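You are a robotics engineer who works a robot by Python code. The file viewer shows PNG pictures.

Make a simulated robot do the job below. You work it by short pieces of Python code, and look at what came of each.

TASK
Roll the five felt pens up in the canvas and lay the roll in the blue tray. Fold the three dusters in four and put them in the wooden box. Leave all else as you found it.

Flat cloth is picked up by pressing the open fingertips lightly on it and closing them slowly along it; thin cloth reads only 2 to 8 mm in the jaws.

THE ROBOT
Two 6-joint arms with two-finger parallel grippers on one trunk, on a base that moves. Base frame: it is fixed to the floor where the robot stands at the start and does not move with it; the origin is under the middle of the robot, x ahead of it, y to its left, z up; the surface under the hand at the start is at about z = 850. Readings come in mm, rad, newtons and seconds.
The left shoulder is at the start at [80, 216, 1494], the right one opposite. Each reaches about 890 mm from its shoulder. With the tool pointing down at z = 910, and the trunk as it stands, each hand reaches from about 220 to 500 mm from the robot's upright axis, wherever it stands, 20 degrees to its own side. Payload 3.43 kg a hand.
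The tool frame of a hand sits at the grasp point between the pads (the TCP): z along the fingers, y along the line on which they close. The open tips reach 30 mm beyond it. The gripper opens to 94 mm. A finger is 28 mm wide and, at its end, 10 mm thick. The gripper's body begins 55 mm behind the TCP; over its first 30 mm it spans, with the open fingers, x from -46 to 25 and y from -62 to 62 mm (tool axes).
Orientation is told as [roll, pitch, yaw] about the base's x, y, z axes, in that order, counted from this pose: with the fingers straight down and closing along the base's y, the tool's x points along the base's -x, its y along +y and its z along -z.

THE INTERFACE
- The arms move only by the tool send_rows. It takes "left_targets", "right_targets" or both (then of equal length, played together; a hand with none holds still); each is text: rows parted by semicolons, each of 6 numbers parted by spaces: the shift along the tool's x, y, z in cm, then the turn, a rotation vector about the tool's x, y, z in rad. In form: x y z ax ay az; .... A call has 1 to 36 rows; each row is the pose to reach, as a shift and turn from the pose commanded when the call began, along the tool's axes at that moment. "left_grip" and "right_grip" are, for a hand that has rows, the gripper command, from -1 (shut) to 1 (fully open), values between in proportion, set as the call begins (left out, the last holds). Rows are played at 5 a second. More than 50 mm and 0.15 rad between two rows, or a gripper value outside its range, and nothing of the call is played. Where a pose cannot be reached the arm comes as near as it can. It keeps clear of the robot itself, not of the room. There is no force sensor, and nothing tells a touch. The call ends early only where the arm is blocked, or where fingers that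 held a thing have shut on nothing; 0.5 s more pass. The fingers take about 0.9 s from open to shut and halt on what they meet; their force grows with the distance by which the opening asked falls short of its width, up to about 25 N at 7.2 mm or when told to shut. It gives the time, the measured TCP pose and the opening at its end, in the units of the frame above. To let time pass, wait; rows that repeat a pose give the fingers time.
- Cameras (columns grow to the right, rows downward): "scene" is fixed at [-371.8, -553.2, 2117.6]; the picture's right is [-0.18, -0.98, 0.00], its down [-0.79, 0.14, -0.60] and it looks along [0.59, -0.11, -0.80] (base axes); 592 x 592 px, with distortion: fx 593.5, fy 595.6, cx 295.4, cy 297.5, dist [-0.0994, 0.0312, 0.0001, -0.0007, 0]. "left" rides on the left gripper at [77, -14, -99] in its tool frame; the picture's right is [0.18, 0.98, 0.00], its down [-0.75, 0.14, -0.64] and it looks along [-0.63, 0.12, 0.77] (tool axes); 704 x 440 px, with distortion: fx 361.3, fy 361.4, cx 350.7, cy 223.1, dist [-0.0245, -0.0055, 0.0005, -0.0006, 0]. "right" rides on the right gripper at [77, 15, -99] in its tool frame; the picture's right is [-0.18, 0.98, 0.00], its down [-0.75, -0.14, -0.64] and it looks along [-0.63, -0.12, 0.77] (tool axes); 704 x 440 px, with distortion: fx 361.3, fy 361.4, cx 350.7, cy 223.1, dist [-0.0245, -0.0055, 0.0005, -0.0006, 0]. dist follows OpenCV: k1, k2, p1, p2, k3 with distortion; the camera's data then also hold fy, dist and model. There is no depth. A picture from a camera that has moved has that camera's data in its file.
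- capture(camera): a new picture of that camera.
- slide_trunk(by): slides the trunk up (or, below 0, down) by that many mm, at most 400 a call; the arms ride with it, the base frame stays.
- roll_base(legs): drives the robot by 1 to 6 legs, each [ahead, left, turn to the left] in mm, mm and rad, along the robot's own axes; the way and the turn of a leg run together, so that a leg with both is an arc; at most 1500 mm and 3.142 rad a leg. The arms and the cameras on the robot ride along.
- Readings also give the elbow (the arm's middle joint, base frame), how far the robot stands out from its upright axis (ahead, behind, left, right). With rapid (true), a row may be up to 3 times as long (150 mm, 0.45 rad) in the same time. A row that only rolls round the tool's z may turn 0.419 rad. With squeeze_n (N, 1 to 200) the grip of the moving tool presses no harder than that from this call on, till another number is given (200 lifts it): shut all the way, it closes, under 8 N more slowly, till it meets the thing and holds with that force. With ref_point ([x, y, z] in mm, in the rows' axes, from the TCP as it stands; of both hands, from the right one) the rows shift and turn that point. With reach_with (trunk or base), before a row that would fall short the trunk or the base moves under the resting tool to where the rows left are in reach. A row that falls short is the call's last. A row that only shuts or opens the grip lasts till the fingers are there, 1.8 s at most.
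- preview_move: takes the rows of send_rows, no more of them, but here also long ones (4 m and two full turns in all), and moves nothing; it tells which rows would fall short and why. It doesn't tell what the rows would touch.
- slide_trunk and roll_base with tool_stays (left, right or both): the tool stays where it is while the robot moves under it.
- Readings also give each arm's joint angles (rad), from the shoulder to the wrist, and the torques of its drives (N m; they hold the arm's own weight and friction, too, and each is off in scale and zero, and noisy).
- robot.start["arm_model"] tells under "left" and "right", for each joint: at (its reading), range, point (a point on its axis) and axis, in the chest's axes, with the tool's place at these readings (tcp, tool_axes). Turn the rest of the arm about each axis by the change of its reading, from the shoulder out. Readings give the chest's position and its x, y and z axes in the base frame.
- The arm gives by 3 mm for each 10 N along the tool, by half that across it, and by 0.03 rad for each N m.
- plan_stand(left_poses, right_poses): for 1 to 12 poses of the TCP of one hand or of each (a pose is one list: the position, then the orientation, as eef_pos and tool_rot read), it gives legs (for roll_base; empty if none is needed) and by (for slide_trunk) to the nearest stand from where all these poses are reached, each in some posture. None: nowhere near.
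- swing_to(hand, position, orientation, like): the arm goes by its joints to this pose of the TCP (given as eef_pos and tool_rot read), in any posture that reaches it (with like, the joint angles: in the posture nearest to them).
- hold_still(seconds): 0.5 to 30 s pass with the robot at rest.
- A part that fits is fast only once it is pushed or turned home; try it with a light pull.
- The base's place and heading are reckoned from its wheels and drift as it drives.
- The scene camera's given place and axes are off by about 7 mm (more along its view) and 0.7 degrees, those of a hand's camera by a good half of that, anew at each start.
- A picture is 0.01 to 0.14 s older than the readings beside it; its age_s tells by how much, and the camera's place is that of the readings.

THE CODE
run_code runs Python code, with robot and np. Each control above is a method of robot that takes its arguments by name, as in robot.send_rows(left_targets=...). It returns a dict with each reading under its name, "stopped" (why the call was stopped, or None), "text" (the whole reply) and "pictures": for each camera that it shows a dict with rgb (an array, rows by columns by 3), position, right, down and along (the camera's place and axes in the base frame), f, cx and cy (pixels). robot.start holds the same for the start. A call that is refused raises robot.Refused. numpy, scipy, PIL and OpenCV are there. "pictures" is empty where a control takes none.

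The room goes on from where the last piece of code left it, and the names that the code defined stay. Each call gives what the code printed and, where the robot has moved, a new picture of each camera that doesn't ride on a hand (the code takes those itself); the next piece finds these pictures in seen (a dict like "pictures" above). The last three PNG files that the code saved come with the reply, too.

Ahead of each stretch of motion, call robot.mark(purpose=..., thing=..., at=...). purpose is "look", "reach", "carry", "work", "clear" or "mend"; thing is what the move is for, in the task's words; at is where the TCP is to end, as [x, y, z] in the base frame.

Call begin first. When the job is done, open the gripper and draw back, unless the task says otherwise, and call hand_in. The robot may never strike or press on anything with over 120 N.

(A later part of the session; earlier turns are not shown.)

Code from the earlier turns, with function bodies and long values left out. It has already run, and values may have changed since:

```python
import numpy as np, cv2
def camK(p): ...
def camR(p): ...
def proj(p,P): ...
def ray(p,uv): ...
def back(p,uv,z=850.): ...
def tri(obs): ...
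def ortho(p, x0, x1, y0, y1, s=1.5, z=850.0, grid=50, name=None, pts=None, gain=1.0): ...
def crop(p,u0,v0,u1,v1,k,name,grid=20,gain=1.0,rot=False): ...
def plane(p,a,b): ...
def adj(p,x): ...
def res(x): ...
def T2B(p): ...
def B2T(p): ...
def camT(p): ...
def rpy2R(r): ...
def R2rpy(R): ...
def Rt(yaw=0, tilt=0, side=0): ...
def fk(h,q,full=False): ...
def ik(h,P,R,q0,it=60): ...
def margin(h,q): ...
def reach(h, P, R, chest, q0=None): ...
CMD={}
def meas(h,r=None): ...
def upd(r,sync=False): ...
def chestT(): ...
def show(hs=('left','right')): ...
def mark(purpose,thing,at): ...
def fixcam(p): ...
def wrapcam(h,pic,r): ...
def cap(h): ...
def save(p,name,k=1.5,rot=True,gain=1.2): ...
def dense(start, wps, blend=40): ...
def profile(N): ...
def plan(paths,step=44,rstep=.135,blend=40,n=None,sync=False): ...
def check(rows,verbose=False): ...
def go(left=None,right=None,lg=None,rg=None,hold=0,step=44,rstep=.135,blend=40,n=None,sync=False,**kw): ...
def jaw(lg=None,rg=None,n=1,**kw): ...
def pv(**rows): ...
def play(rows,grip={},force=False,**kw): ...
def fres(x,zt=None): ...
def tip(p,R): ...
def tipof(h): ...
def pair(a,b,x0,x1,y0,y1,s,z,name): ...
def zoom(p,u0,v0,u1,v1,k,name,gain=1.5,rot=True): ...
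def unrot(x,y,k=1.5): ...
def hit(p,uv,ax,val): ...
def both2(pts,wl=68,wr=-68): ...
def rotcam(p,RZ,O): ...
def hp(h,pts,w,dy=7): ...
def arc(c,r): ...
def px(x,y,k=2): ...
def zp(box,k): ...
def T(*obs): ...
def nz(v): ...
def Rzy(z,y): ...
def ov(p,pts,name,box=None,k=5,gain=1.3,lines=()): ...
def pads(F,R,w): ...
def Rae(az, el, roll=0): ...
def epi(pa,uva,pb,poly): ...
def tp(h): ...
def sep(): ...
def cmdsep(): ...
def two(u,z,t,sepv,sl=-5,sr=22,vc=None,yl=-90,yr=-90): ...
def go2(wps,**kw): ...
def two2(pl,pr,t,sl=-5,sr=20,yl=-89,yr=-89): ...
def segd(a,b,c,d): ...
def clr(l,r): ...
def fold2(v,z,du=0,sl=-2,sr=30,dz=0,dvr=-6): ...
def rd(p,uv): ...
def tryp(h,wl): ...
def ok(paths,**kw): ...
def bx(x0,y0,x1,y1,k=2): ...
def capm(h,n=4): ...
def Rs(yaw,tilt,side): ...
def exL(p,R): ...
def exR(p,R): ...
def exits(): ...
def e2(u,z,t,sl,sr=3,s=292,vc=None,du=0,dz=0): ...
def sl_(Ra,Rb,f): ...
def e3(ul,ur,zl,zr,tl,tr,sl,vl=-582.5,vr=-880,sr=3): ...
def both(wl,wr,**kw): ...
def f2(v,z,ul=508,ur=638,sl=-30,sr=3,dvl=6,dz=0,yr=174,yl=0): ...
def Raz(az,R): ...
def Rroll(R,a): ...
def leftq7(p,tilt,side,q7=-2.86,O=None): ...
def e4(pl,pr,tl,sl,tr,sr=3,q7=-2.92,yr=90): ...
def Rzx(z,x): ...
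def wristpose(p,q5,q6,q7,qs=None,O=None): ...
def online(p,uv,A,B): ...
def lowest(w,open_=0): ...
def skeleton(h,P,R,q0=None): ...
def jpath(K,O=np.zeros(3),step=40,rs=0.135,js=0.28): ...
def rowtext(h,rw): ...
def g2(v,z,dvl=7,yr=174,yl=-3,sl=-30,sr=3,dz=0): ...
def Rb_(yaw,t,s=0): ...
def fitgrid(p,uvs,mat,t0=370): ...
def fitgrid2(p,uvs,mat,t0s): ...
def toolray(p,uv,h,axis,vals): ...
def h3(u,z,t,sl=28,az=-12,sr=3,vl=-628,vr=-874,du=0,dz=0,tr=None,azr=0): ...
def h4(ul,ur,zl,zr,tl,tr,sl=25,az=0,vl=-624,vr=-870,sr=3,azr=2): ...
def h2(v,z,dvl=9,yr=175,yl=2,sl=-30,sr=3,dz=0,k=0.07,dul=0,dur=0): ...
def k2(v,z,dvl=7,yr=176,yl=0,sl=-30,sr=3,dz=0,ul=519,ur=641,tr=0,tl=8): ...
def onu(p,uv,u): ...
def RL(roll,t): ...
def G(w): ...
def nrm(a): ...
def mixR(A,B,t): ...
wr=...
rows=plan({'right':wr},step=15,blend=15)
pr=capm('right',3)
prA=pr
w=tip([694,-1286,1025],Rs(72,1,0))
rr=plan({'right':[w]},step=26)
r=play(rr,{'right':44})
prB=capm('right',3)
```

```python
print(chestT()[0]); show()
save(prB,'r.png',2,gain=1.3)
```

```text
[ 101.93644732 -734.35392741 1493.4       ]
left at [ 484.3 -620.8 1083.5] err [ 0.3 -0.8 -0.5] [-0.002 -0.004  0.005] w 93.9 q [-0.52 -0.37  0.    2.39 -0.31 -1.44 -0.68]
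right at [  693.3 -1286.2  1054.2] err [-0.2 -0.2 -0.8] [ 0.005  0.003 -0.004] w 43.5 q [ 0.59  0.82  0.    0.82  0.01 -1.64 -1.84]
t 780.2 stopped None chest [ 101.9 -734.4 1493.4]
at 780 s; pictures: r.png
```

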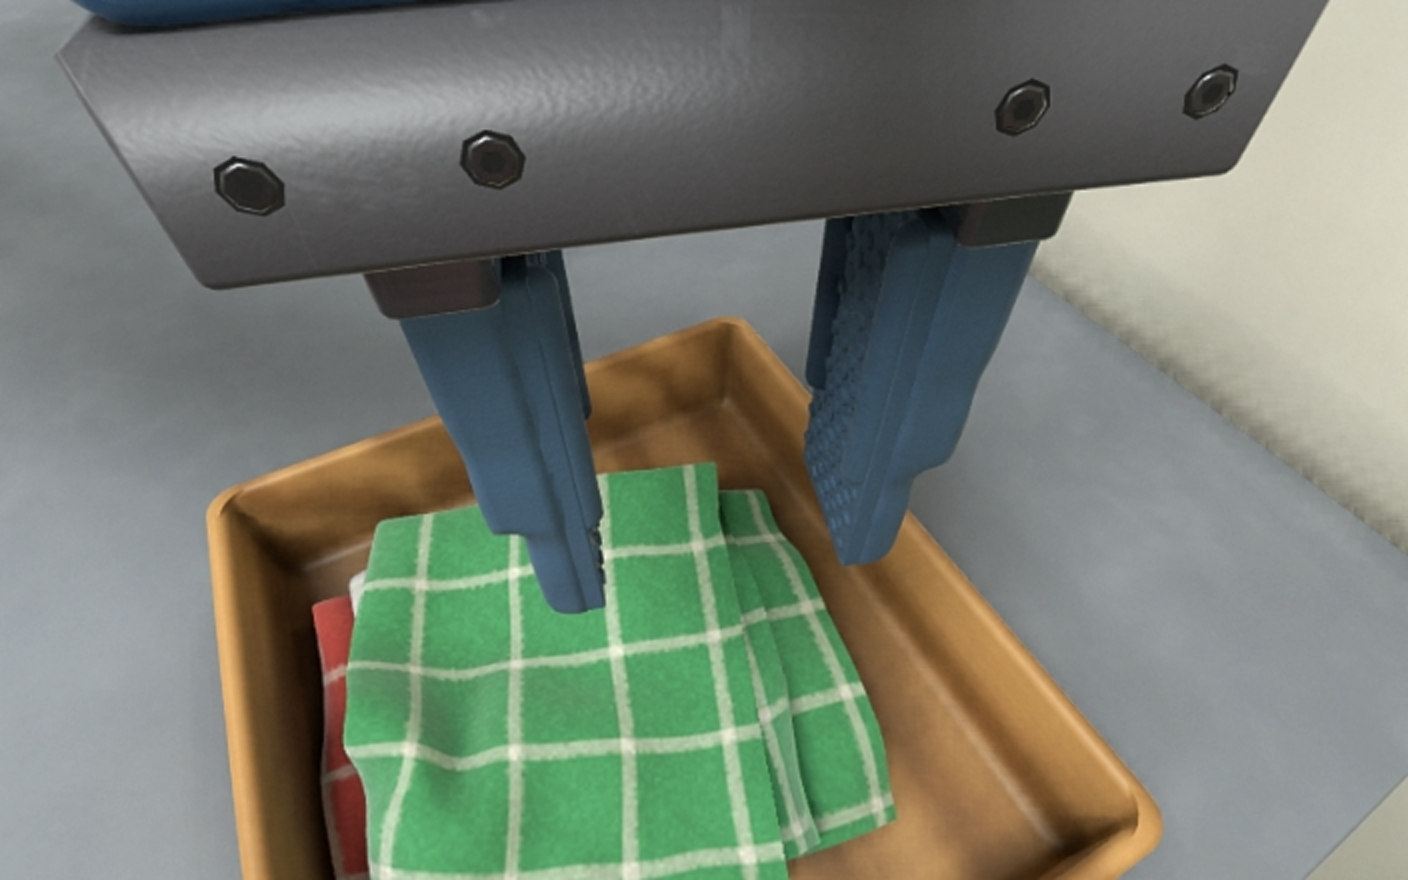

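```python
pts={'S4s3':((793,709),(728,738)),'S3s3':((704,689),(627,748)),'S2s3':((606,670),(516,752)),'S1s3':((515,646),(412,751)),'folds3':((455,625),(346,749)),
'S4s2':((810,606),(714,636)),'S3s2':((714,587),(616,652)),'S4s4':((778,818),(748,857)),'S3s4':((677,799),(630,867)),'L2S4s3':((833,701),(767,713)),'L2edge_s3':((861,703),(788,707)),'L2edge_s2':((867,600),(766,611)),'L3S4s3':((911,705),(846,692)),'L3S4s2':((904,605),(808,607)),'L3corner':((912,822),(896,820)),'L2corner':((849,839),(819,847)),'L2S4s4':((829,813),(797,830)),'S1s2':((526,549),(415,671))}
for k,(a,b) in pts.items(): print(k,T((prA,px(*a)),(prB,px(*b))))
for nm,xy,z in [('topspine',(714,463),880),('botspine',(760,489),862),('foldspine',(380,521),888)]:
    print(nm,np.round(back(prB,px(*xy),z)))
```

```text
S4s3 (array([  704.7, -1285.3,   873.1]), array([0.3, 0.3]))
S3s3 (array([  670.8, -1271.6,   875.8]), array([0.7, 0.7]))
S2s3 (array([  635.4, -1257.9,   886.1]), array([0.2, 0.2]))
S1s3 (array([  605.3, -1244.4,   894.7]), array([0.2, 0.2]))
folds3 (array([  586.4, -1234.2,   896.5]), array([0.3, 0.3]))
S4s2 (array([  719.7, -1248.2,   873.7]), array([0.4, 0.4]))
S3s2 (array([  682.7, -1234.3,   870.5]), array([0.4, 0.4]))
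S4s4 (array([  691.4, -1322. ,   871.8]), array([0.3, 0.3]))
S3s4 (array([  654.9, -1306.8,   876.9]), array([0., 0.]))
L2S4s3 (array([  721.1, -1285.1,   875.3]), array([0.2, 0.2]))
L2edge_s3 (array([  729.3, -1287.7,   879.6]), array([1.1, 1.1]))
L2edge_s2 (array([  743. , -1249.9,   876.4]), array([0.5, 0.5]))
L3S4s3 (array([  752.1, -1292.7,   875.4]), array([0.3, 0.3]))
L3S4s2 (array([  761.3, -1254.6,   870.6]), array([0.4, 0.4]))
L3corner (array([  744.9, -1336.5,   865.9]), array([1.1, 1.1]))
L2corner (array([  712.4, -1331.8,   883.3]), array([1.2, 1.2]))
L2S4s4 (array([  709.7, -1323.5,   876.1]), array([0.6, 0.6]))
S1s2 (array([  611.6, -1209.6,   880.7]), array([0.6, 0.6]))
topspine [  760. -1176.   880.]
botspine [  779. -1188.   862.]
foldspine [  616. -1141.   888.]
at 780 s; pictures: none, as the robot has not moved
```

```python
z0=chestT()[0][2]
mark('mend','green duster',tip([696,-1288,869],Rs(69,0,0))[0])
r=robot.slide_trunk(by=-110); upd(r)
dz=chestT()[0][2]-z0; print(r['stopped'],dz)
for h in ('left','right'):
    P,Rr=CMD[h]; CMD[h]=(P+np.array([0,0,dz]),Rr)
show()
pr=capm('right',2); pr=capm('right',3)
save(pr,'r.png',2,gain=1.3)
wr=[tip([696,-1288,885],Rs(69,0,0)),tip([696,-1288,869],Rs(69,0,0))]
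rr=plan({'right':wr},step=12,blend=5); print(pv(**rr)); check(rr,True)
```

```text
None -109.70000000000005
left at [ 484.2 -620.5  973.9] err [ 0.3 -0.5 -0.4] [-0.002 -0.005  0.005] w 93.9 q [-0.52 -0.37  0.    2.39 -0.31 -1.44 -0.68]
right at [  693.3 -1285.8   945. ] err [-0.2  0.2 -0.3] [ 0.002  0.002 -0.004] w 43.5 q [ 0.59  0.82  0.    0.83  0.01 -1.64 -1.84]
t 782.1 stopped None chest [ 101.5 -734.1 1383.7]
motion px 21993
motion px 0
every row is in reach
right 6 rows; margin 0.4 jump 0.07 end [ 0.59  0.9   0.    0.52  0.   -1.42 -1.79]
at 782 s; pictures: scene, r.png
```

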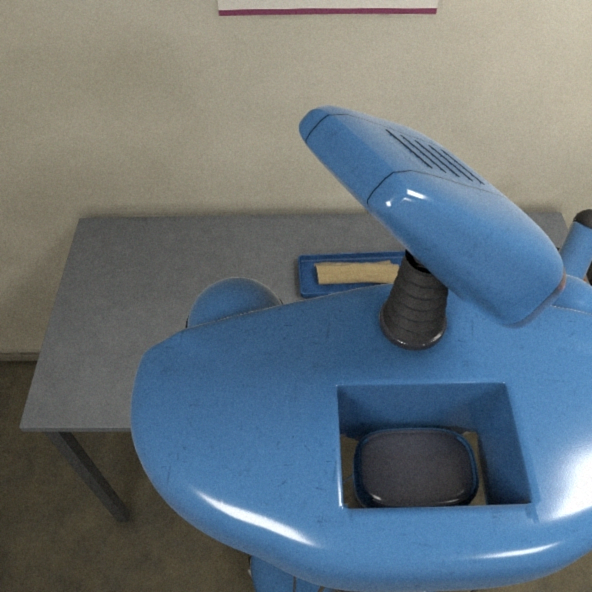

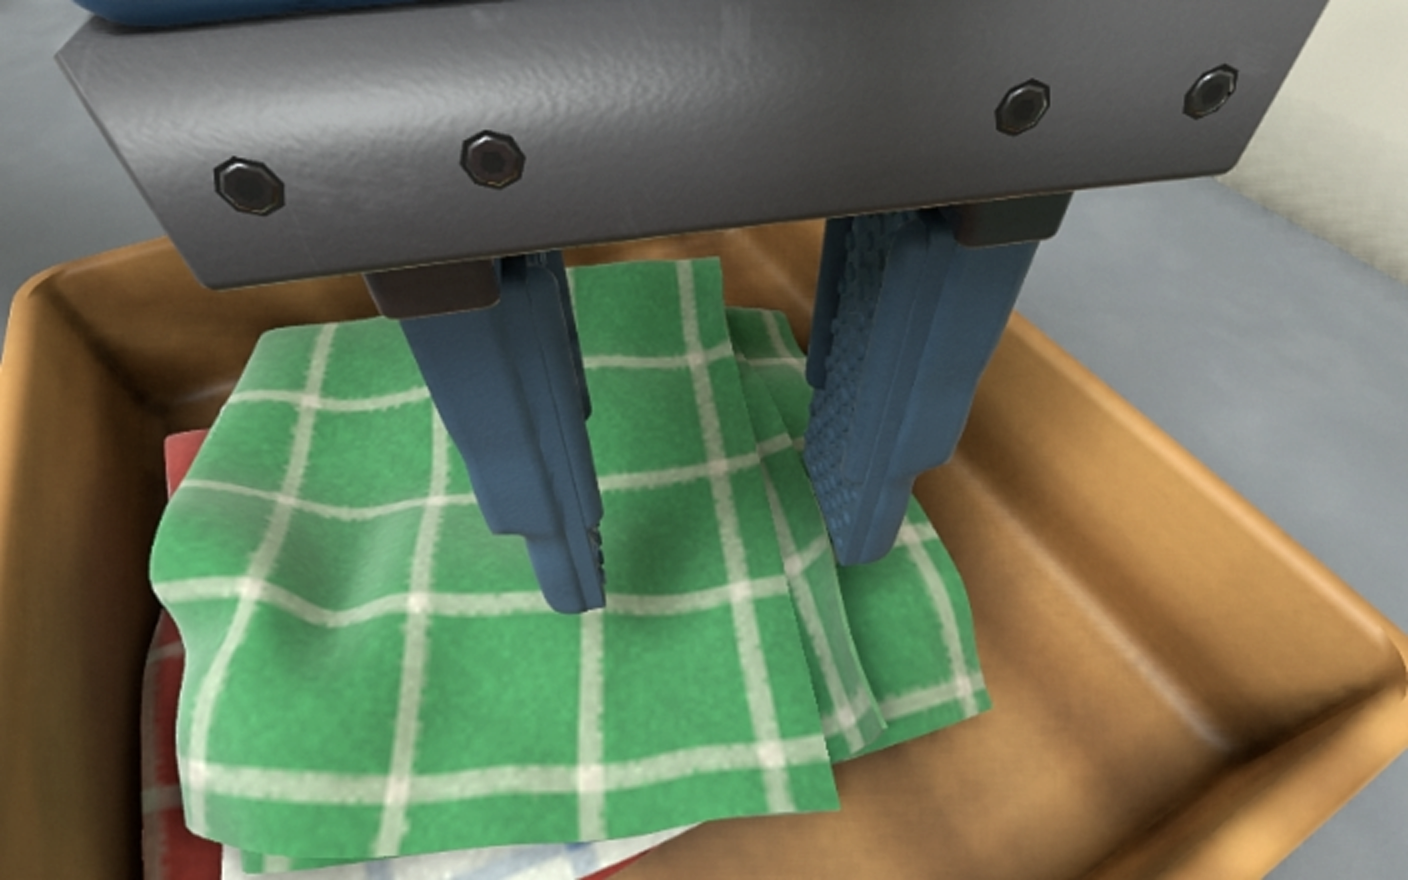

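```python
r=play(rr,{})
show(('right',))
pr=capm('right',2); pr=capm('right',3); pr=capm('right',3)
save(pr,'r.png',2,gain=1.3)
```

```text
right at [  695.4 -1287.9   899.3] err [-0.6  0.1  0.3] [ 0.004  0.001 -0.001] w 43.5 q [ 0.59  0.9   0.    0.53  0.   -1.43 -1.79]
t 783.6 stopped None chest [ 101.3 -733.8 1383.7]
motion px 0
motion px 95
motion px 0
at 784 s; pictures: scene, r.png
```

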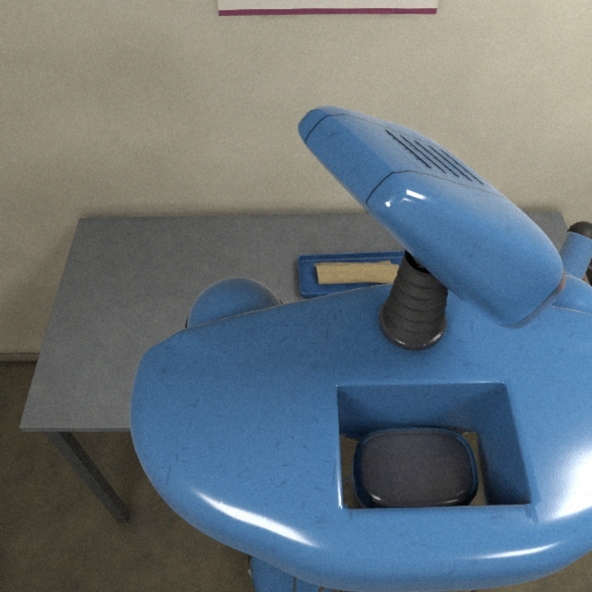

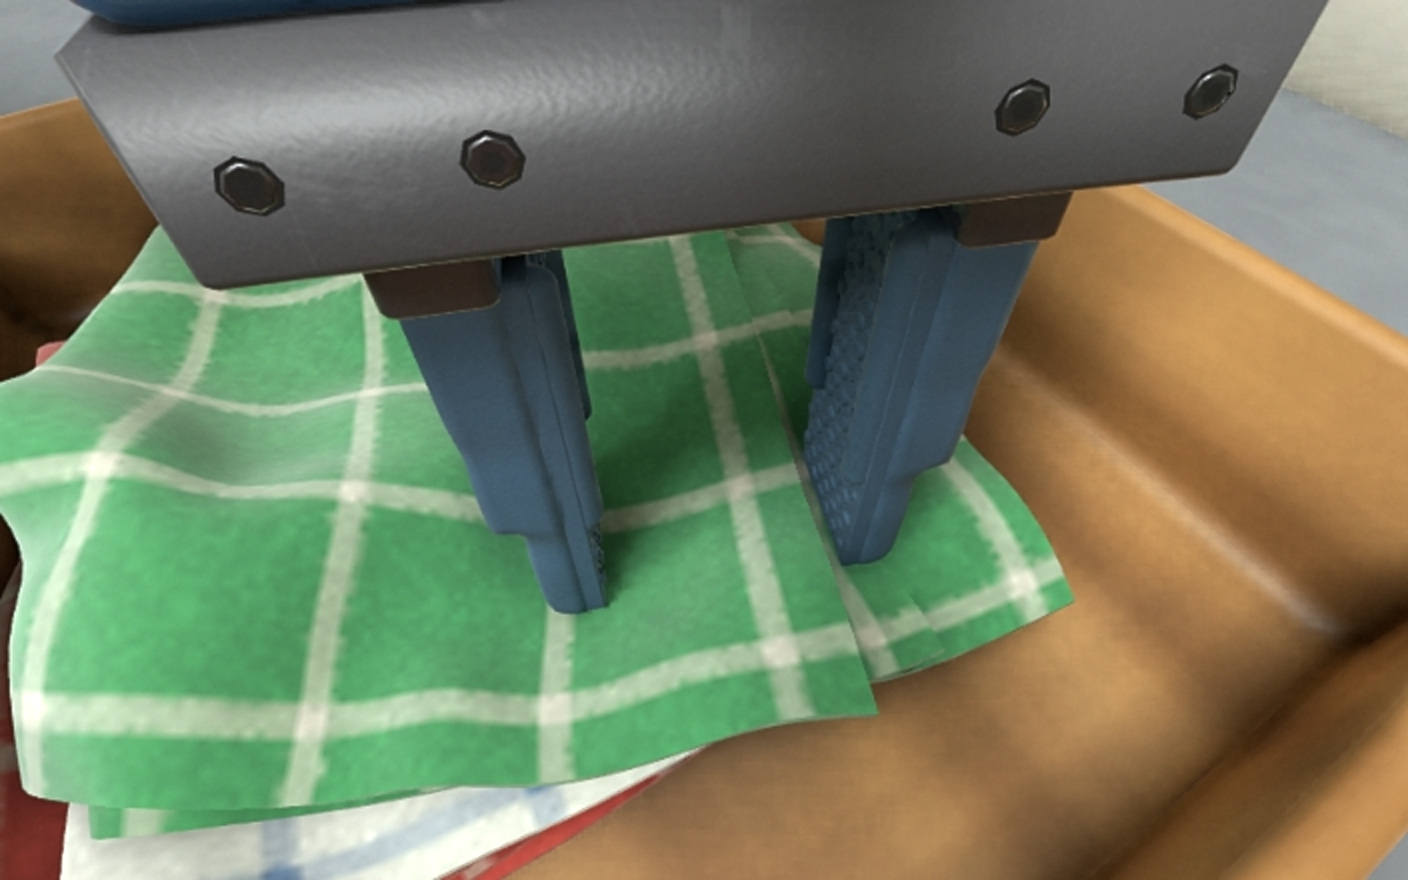

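```python
r=jaw(rg=0,squeeze_n=7)
show(('right',))
pr=capm('right',2); pr=capm('right',3); pr=capm('right',3)
save(pr,'r.png',2,gain=1.3)
```

```text
right at [  695.5 -1287.4   898.7] err [-0.5  0.6 -0.3] [ 0.001  0.007 -0.001] w 12.5 q [ 0.59  0.9   0.    0.51 -0.   -1.42 -1.78]
t 786.4 stopped None chest [ 101.6 -734.  1383.7]
motion px 8
motion px 11692
motion px 0
at 787 s; pictures: scene, r.png
```

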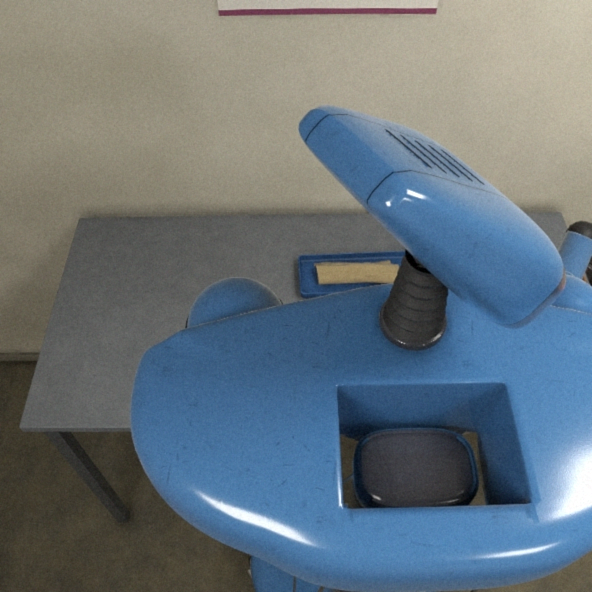

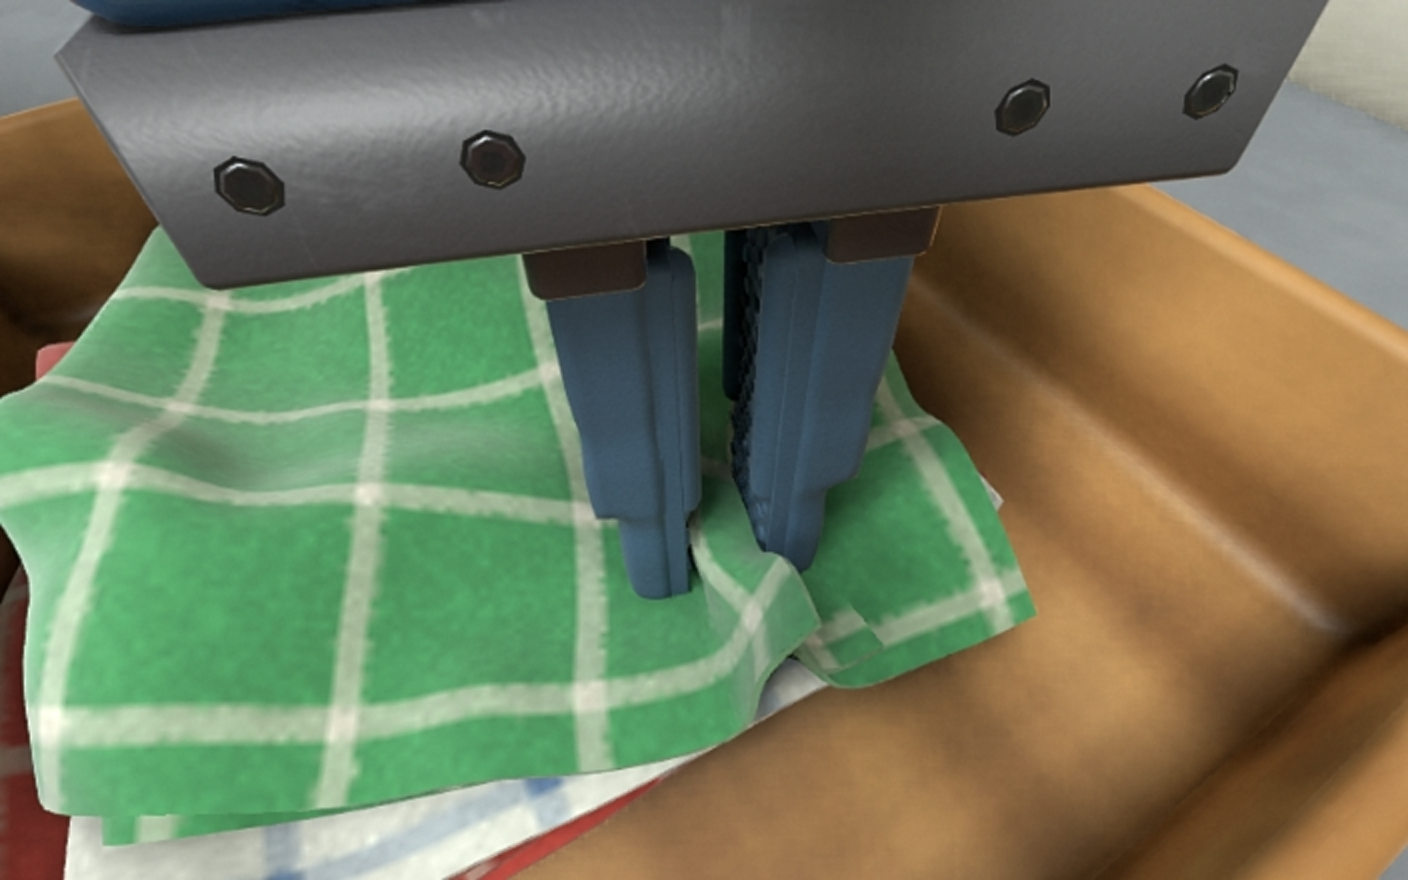

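```python
zoom(pr,*bx(580,420,1060,800),6,'z.png',1.5)
for nm,xy,z in [('L3corner',(1034,615),866),('S3s3',(585,512),871),('S2s3',(368,496),882),('S3s4',(591,693),872),('L3S4s3',(905,429),873)]:
    print(nm,np.round(back(pr,px(*xy),z),1))
```

```text
L3corner [  737.4 -1335.2   866. ]
S3s3 [  674.8 -1272.9   871. ]
S2s3 [  639.8 -1255.6   882. ]
S3s4 [  659.7 -1306.8   872. ]
L3S4s3 [  742.3 -1291.4   873. ]
at 787 s; pictures: z.png
```

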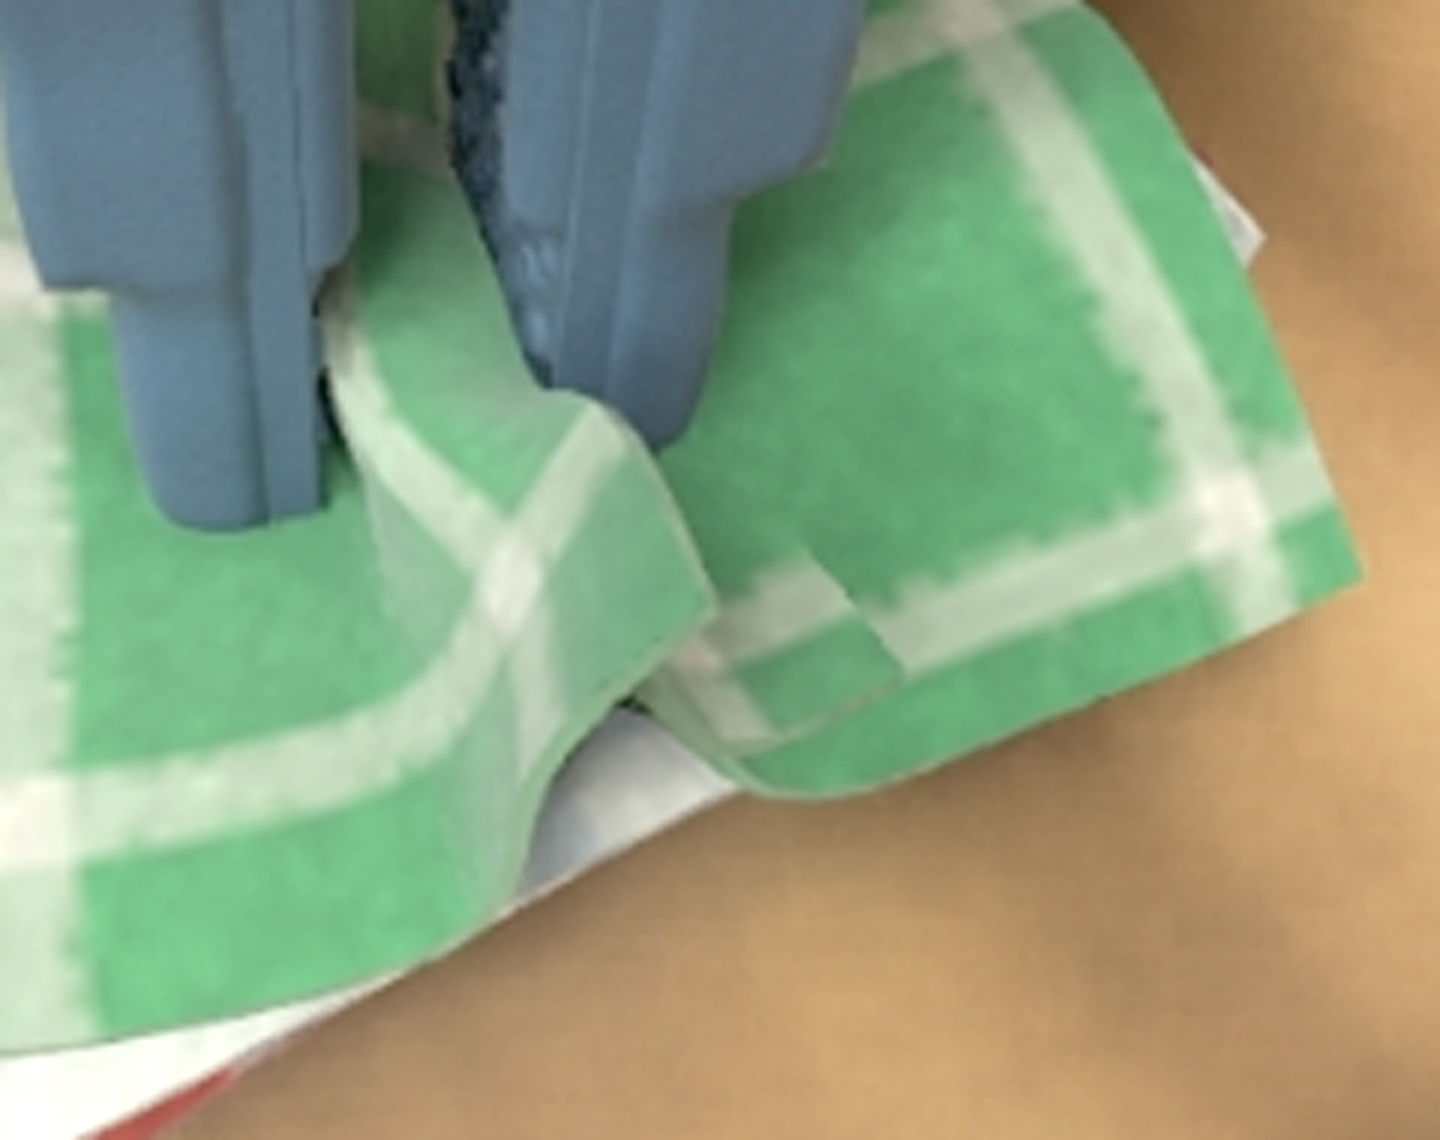

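```python
wr=[tip([697,-1288,880],Rs(69,1,0)),tip([703,-1288.5,886],Rs(70,3,0))]
rr=plan({'right':wr},step=5,blend=5); print(pv(**rr))
mark('mend','green duster',wr[-1][0])
r=play(rr,{})
show(('right',))
pr=capm('right',2); pr=capm('right',3); pr=capm('right',3)
save(pr,'r.png',2,gain=1.3)
zoom(pr,*bx(580,420,1060,800),6,'z.png',1.5)
```

```text
every row is in reach
right at [  700.3 -1287.9   914.5] err [-1.1  0.6 -1.5] [ 0.001  0.004 -0.002] w 12.5 q [ 0.59  0.84  0.    0.69  0.03 -1.49 -1.81]
t 788.5 stopped None chest [ 101.7 -734.1 1383.7]
motion px 0
motion px 0
motion px 111
at 788 s; pictures: scene, r.png, z.png
```

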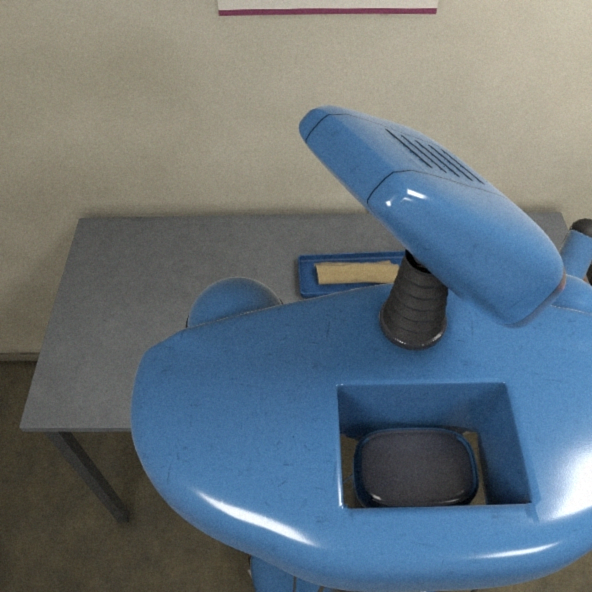

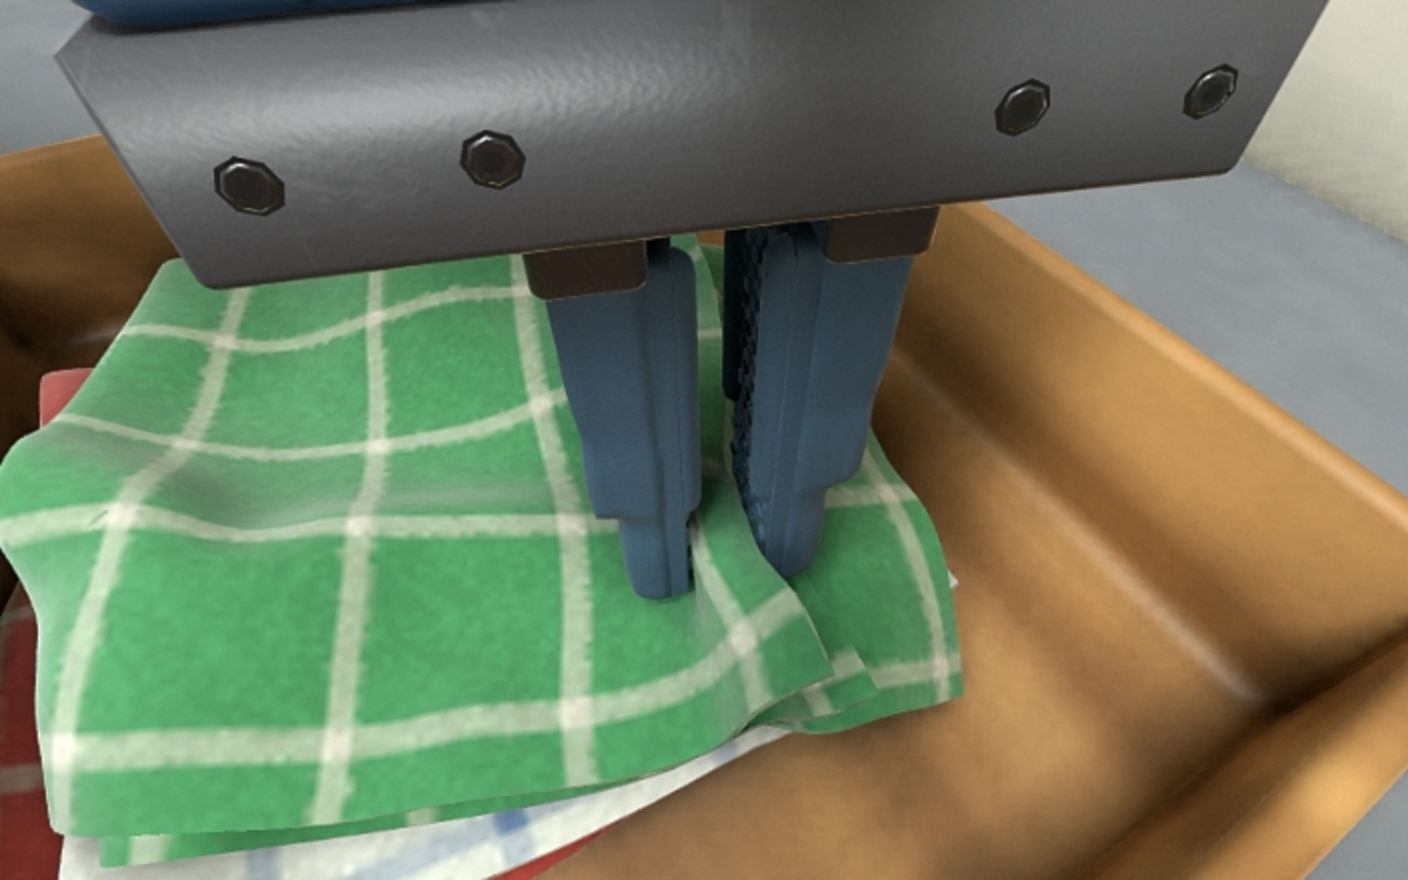

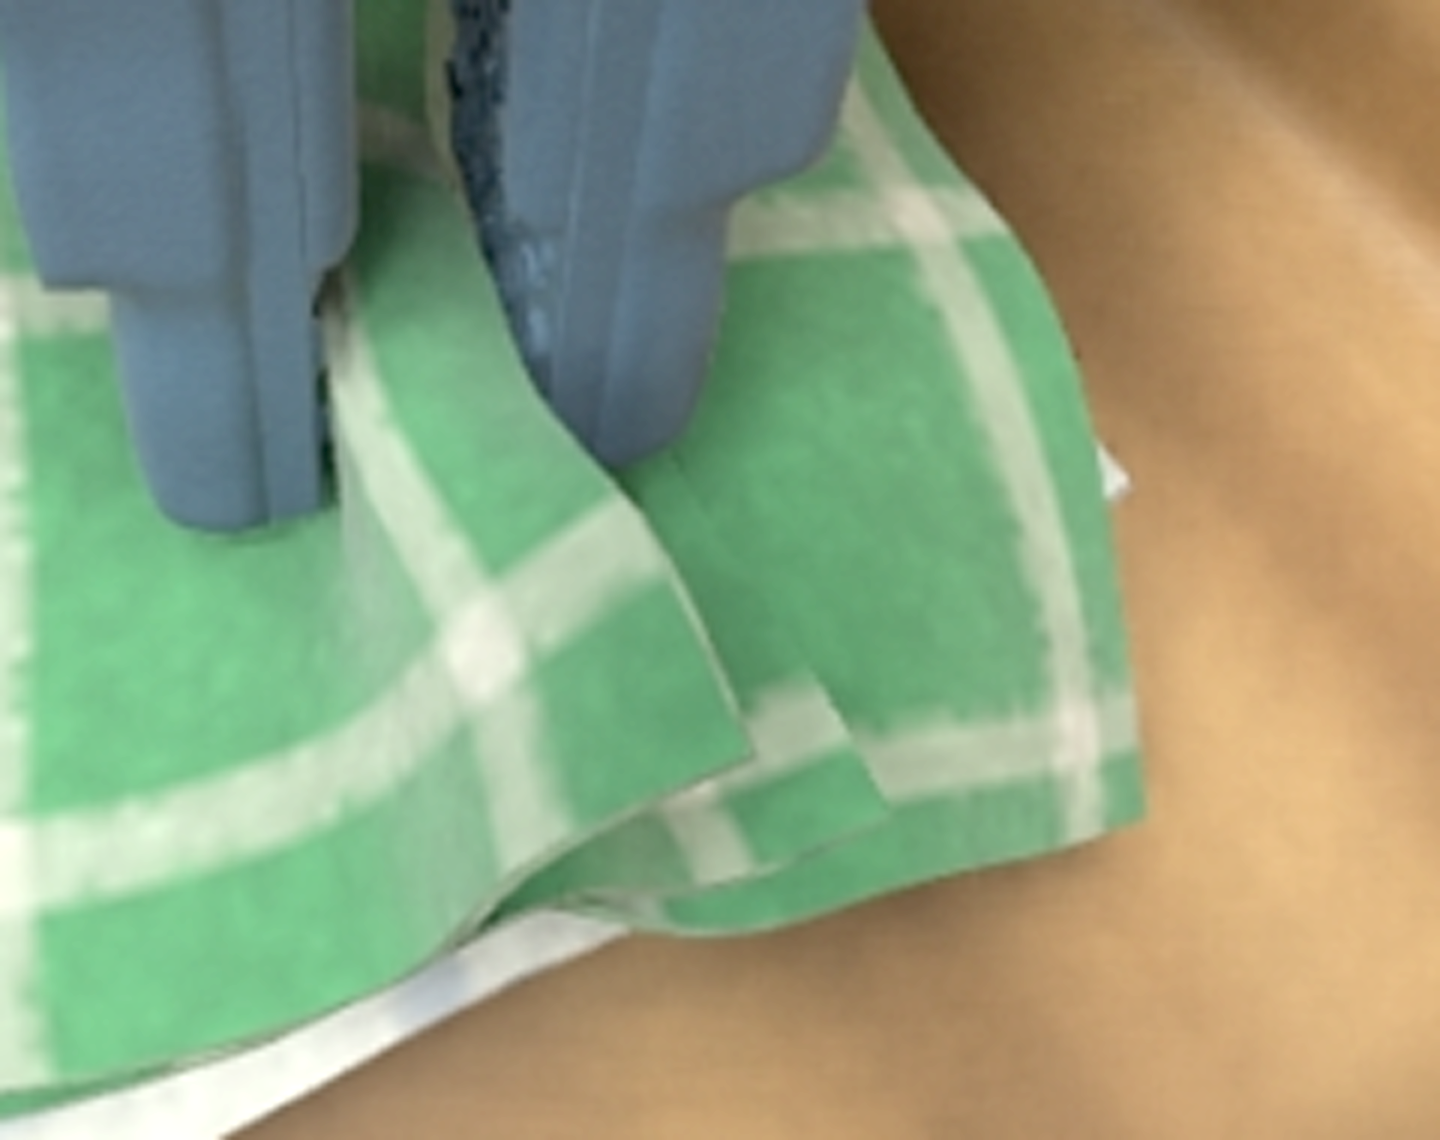

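```python
for nm,xy,z in [('L3corner',(961,695),866),('S2s3',(357,525),884),('L3S4s3',(886,492),874),('L3S4s4',(941,666),867),('botS1',(148,850),876)]:
    print(nm,np.round(back(pr,px(*xy),z),1))
wr=[tip([724,-1288,886],Rs(73,7,-1))]
rr=plan({'right':wr},step=5,blend=5); print(pv(**rr)); check(rr,True)
mark('mend','green duster',wr[-1][0])
r=play(rr,{})
show(('right',))
pr=capm('right',2); pr=capm('right',3); pr=capm('right',3)
save(pr,'r.png',2,gain=1.3)
ortho(pr,540,820,-1380,-1090,s=3.5,z=876,name='o.png',gain=1.3)
```

```text
L3corner [  731.5 -1336.8   866. ]
S2s3 [  640.4 -1253.8   884. ]
L3S4s3 [  745.6 -1294.    874. ]
L3S4s4 [  731.6 -1330.4   867. ]
botS1 [  595.7 -1293.1   876. ]
every row is in reach
right 6 rows; margin 0.53 jump 0.02 end [ 0.58  0.85  0.    0.66  0.05 -1.4  -1.86]
right at [  719.7 -1286.9   914.7] err [-0.6  0.6 -1.1] [ 0.     0.008 -0.005] w 12.5 q [ 0.58  0.86  0.    0.65  0.05 -1.41 -1.85]
t 790.0 stopped None chest [ 101.7 -734.1 1383.7]
motion px 0
motion px 0
motion px 171
at 790 s; pictures: scene, r.png, o.png
```

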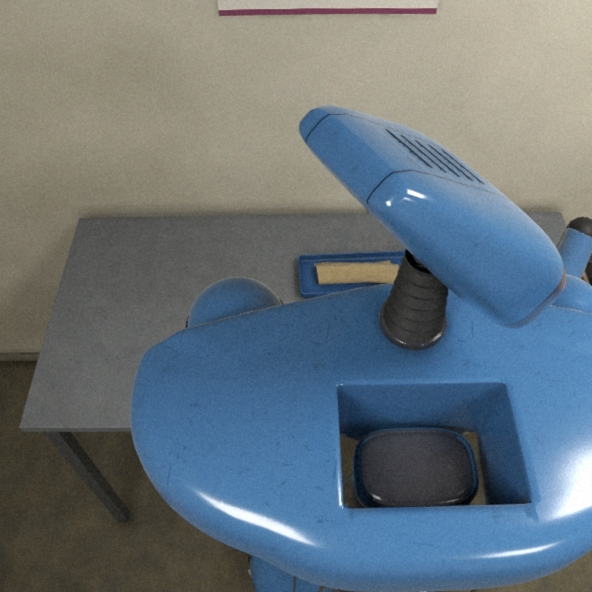

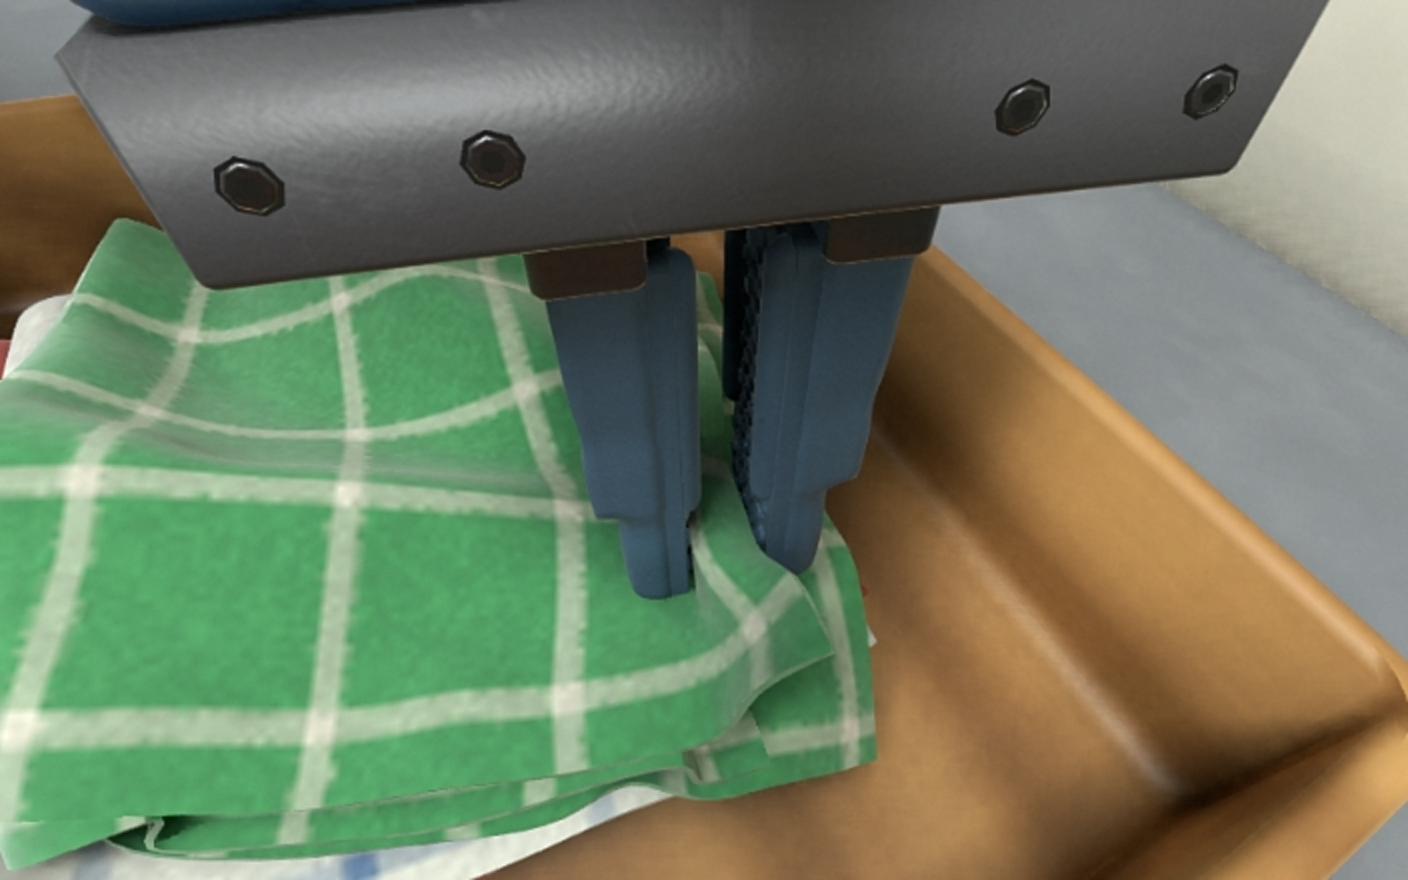

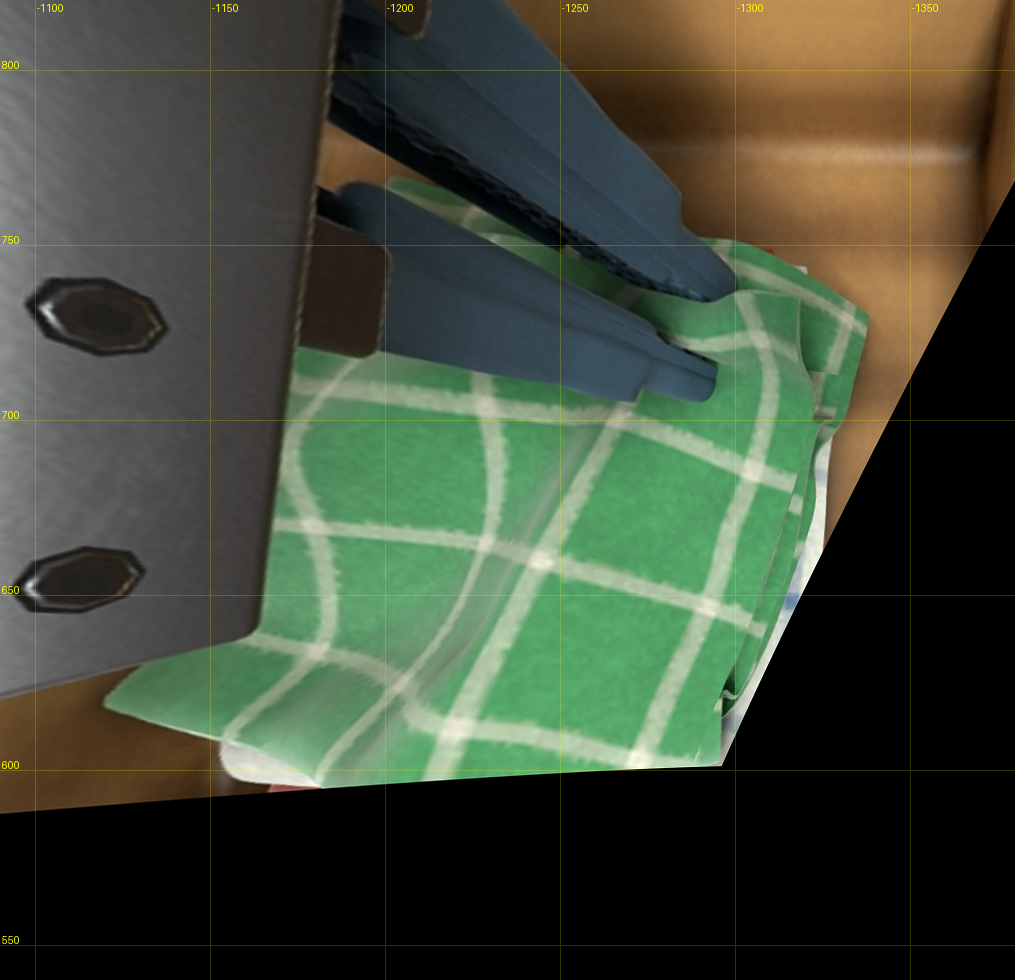

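```python
wr=[tip([729,-1289,889],Rs(73,7,-1)),tip([728,-1286,915],Rs(74,7,-3)),tip([706,-1262,975],Rs(84,8,-16)),tip([684,-1240,1010],Rs(90,8,-24))]
mark('clear','green duster',wr[-1][0])
r=jaw(rg=30)
rr=plan({'right':wr},step=20,blend=12); print(pv(**rr)); check(rr,True)
r=play(rr,{'right':80})
show(('right',))
pr=capm('right',2); pr=capm('right',3); pr=capm('right',3)
save(pr,'r.png',2,gain=1.3)
ortho(pr,540,820,-1380,-1090,s=3.5,z=878,name='o.png',gain=1.3)
```

```text
every row is in reach
right 9 rows; margin 0.21 jump 0.17 end [ 0.4   0.54  0.    1.56 -0.34 -1.8  -2.06]
right at [  680.2 -1227.7  1036.1] err [ 0.   0.1 -1. ] [-0.     0.002  0.   ] w 79.8 q [ 0.4   0.54  0.    1.56 -0.35 -1.8  -2.06]
t 793.4 stopped None chest [ 101.6 -734.2 1383.7]
motion px 0
motion px 0
motion px 0
at 793 s; pictures: scene, r.png, o.png
```

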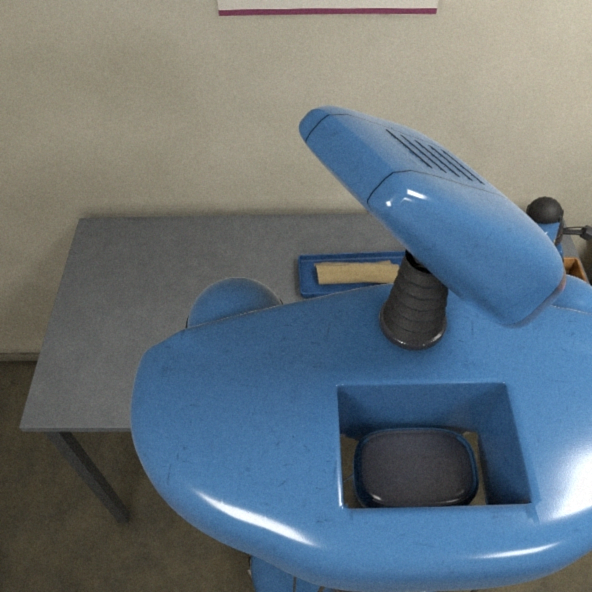

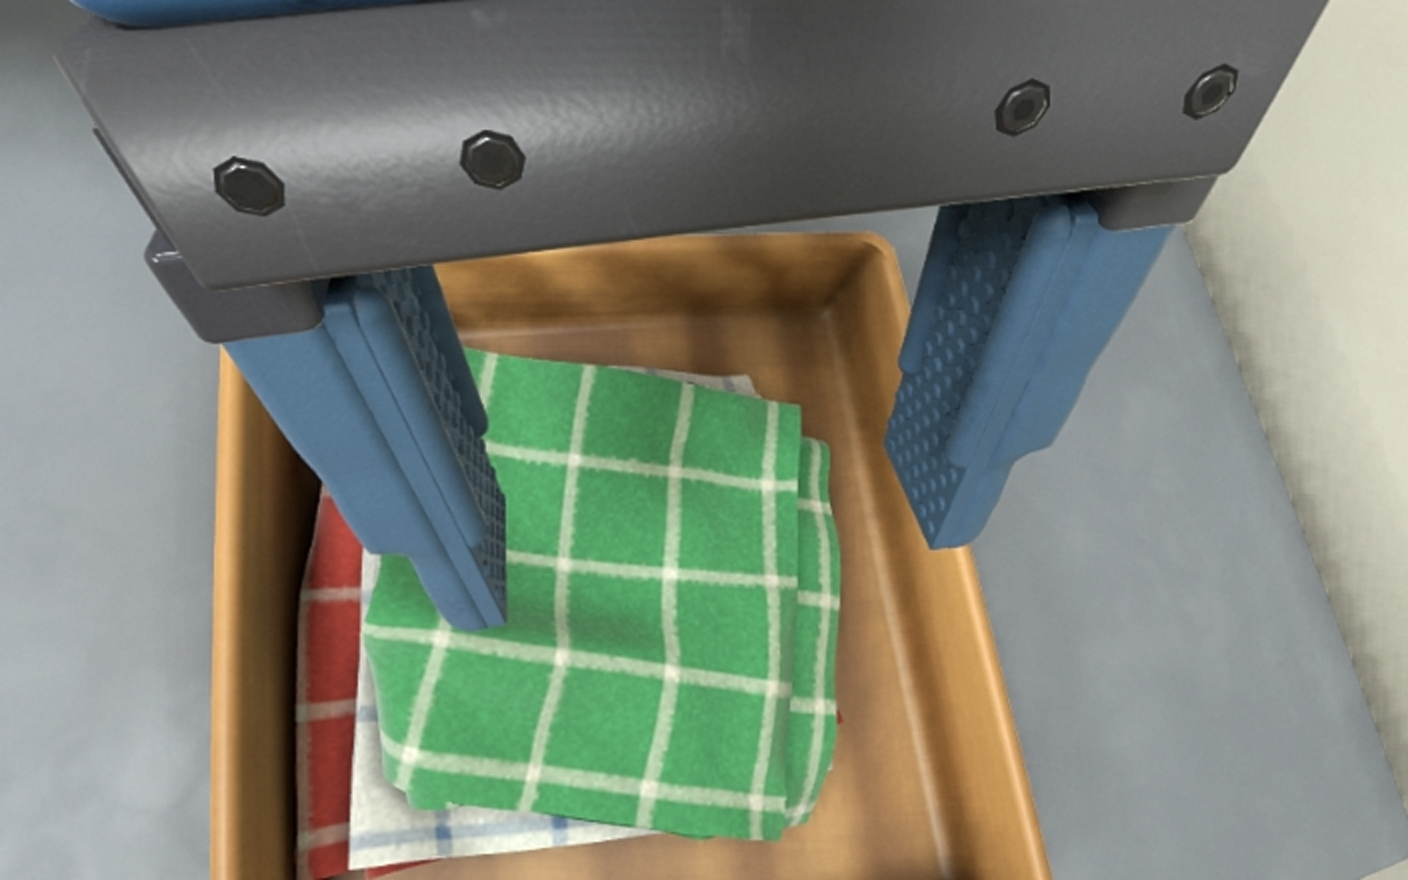

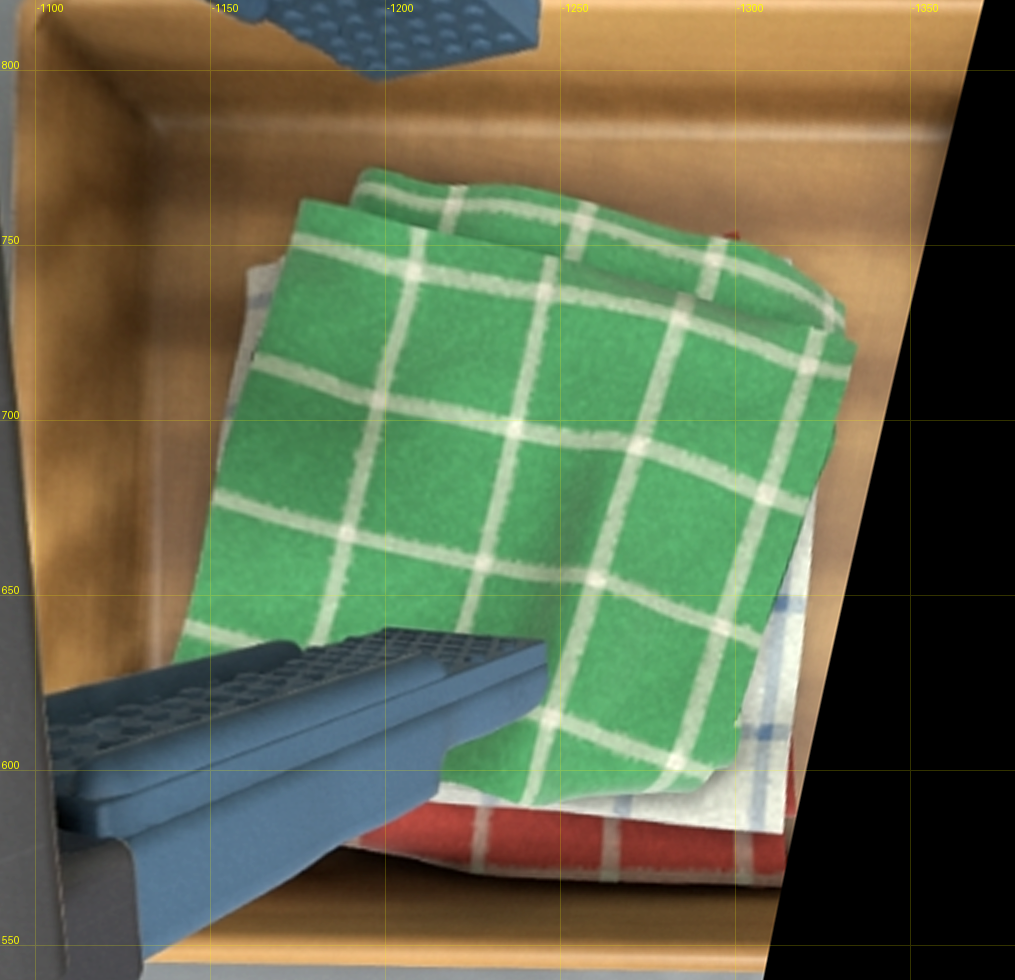

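```python
prC=pr
zoom(prC,*bx(280,560,880,880),5,'z.png',1.3)
# heights from the known stripe spacing (39.5 mm)
def zfrom(a,b,L=39.5):
    zs=np.arange(855,930,0.5)
    d=[np.linalg.norm(back(prC,px(*a),z)-back(prC,px(*b),z)) for z in zs]
    return zs[np.argmin(np.abs(np.array(d)-L))]
for nm,a,b in [('S1-S2 s3',(441,640),(562,657)),('S2-S3 s3',(562,657),(671,674)),('S1-S2 s4',(408,757),(533,773)),('S1 s3-s4',(441,640),(408,757)),('S2-S3 s2',(564,565),(669,574)),('S3-S4 s2',(669,574),(772,581)),('S2-S3 s1',(575,460),(675,472))]:
    print(nm,zfrom(a,b))
pl=capm('left',2); pl=capm('left',3); save(pl,'l.png',2,gain=1.2)
```

```text
S1-S2 s3 893.5
S2-S3 s3 878.5
S1-S2 s4 888.5
S1 s3-s4 867.5
S2-S3 s2 875.0
S3-S4 s2 884.0
S2-S3 s1 874.5
motion px 21
motion px 155487
at 793 s; pictures: z.png, l.png
```

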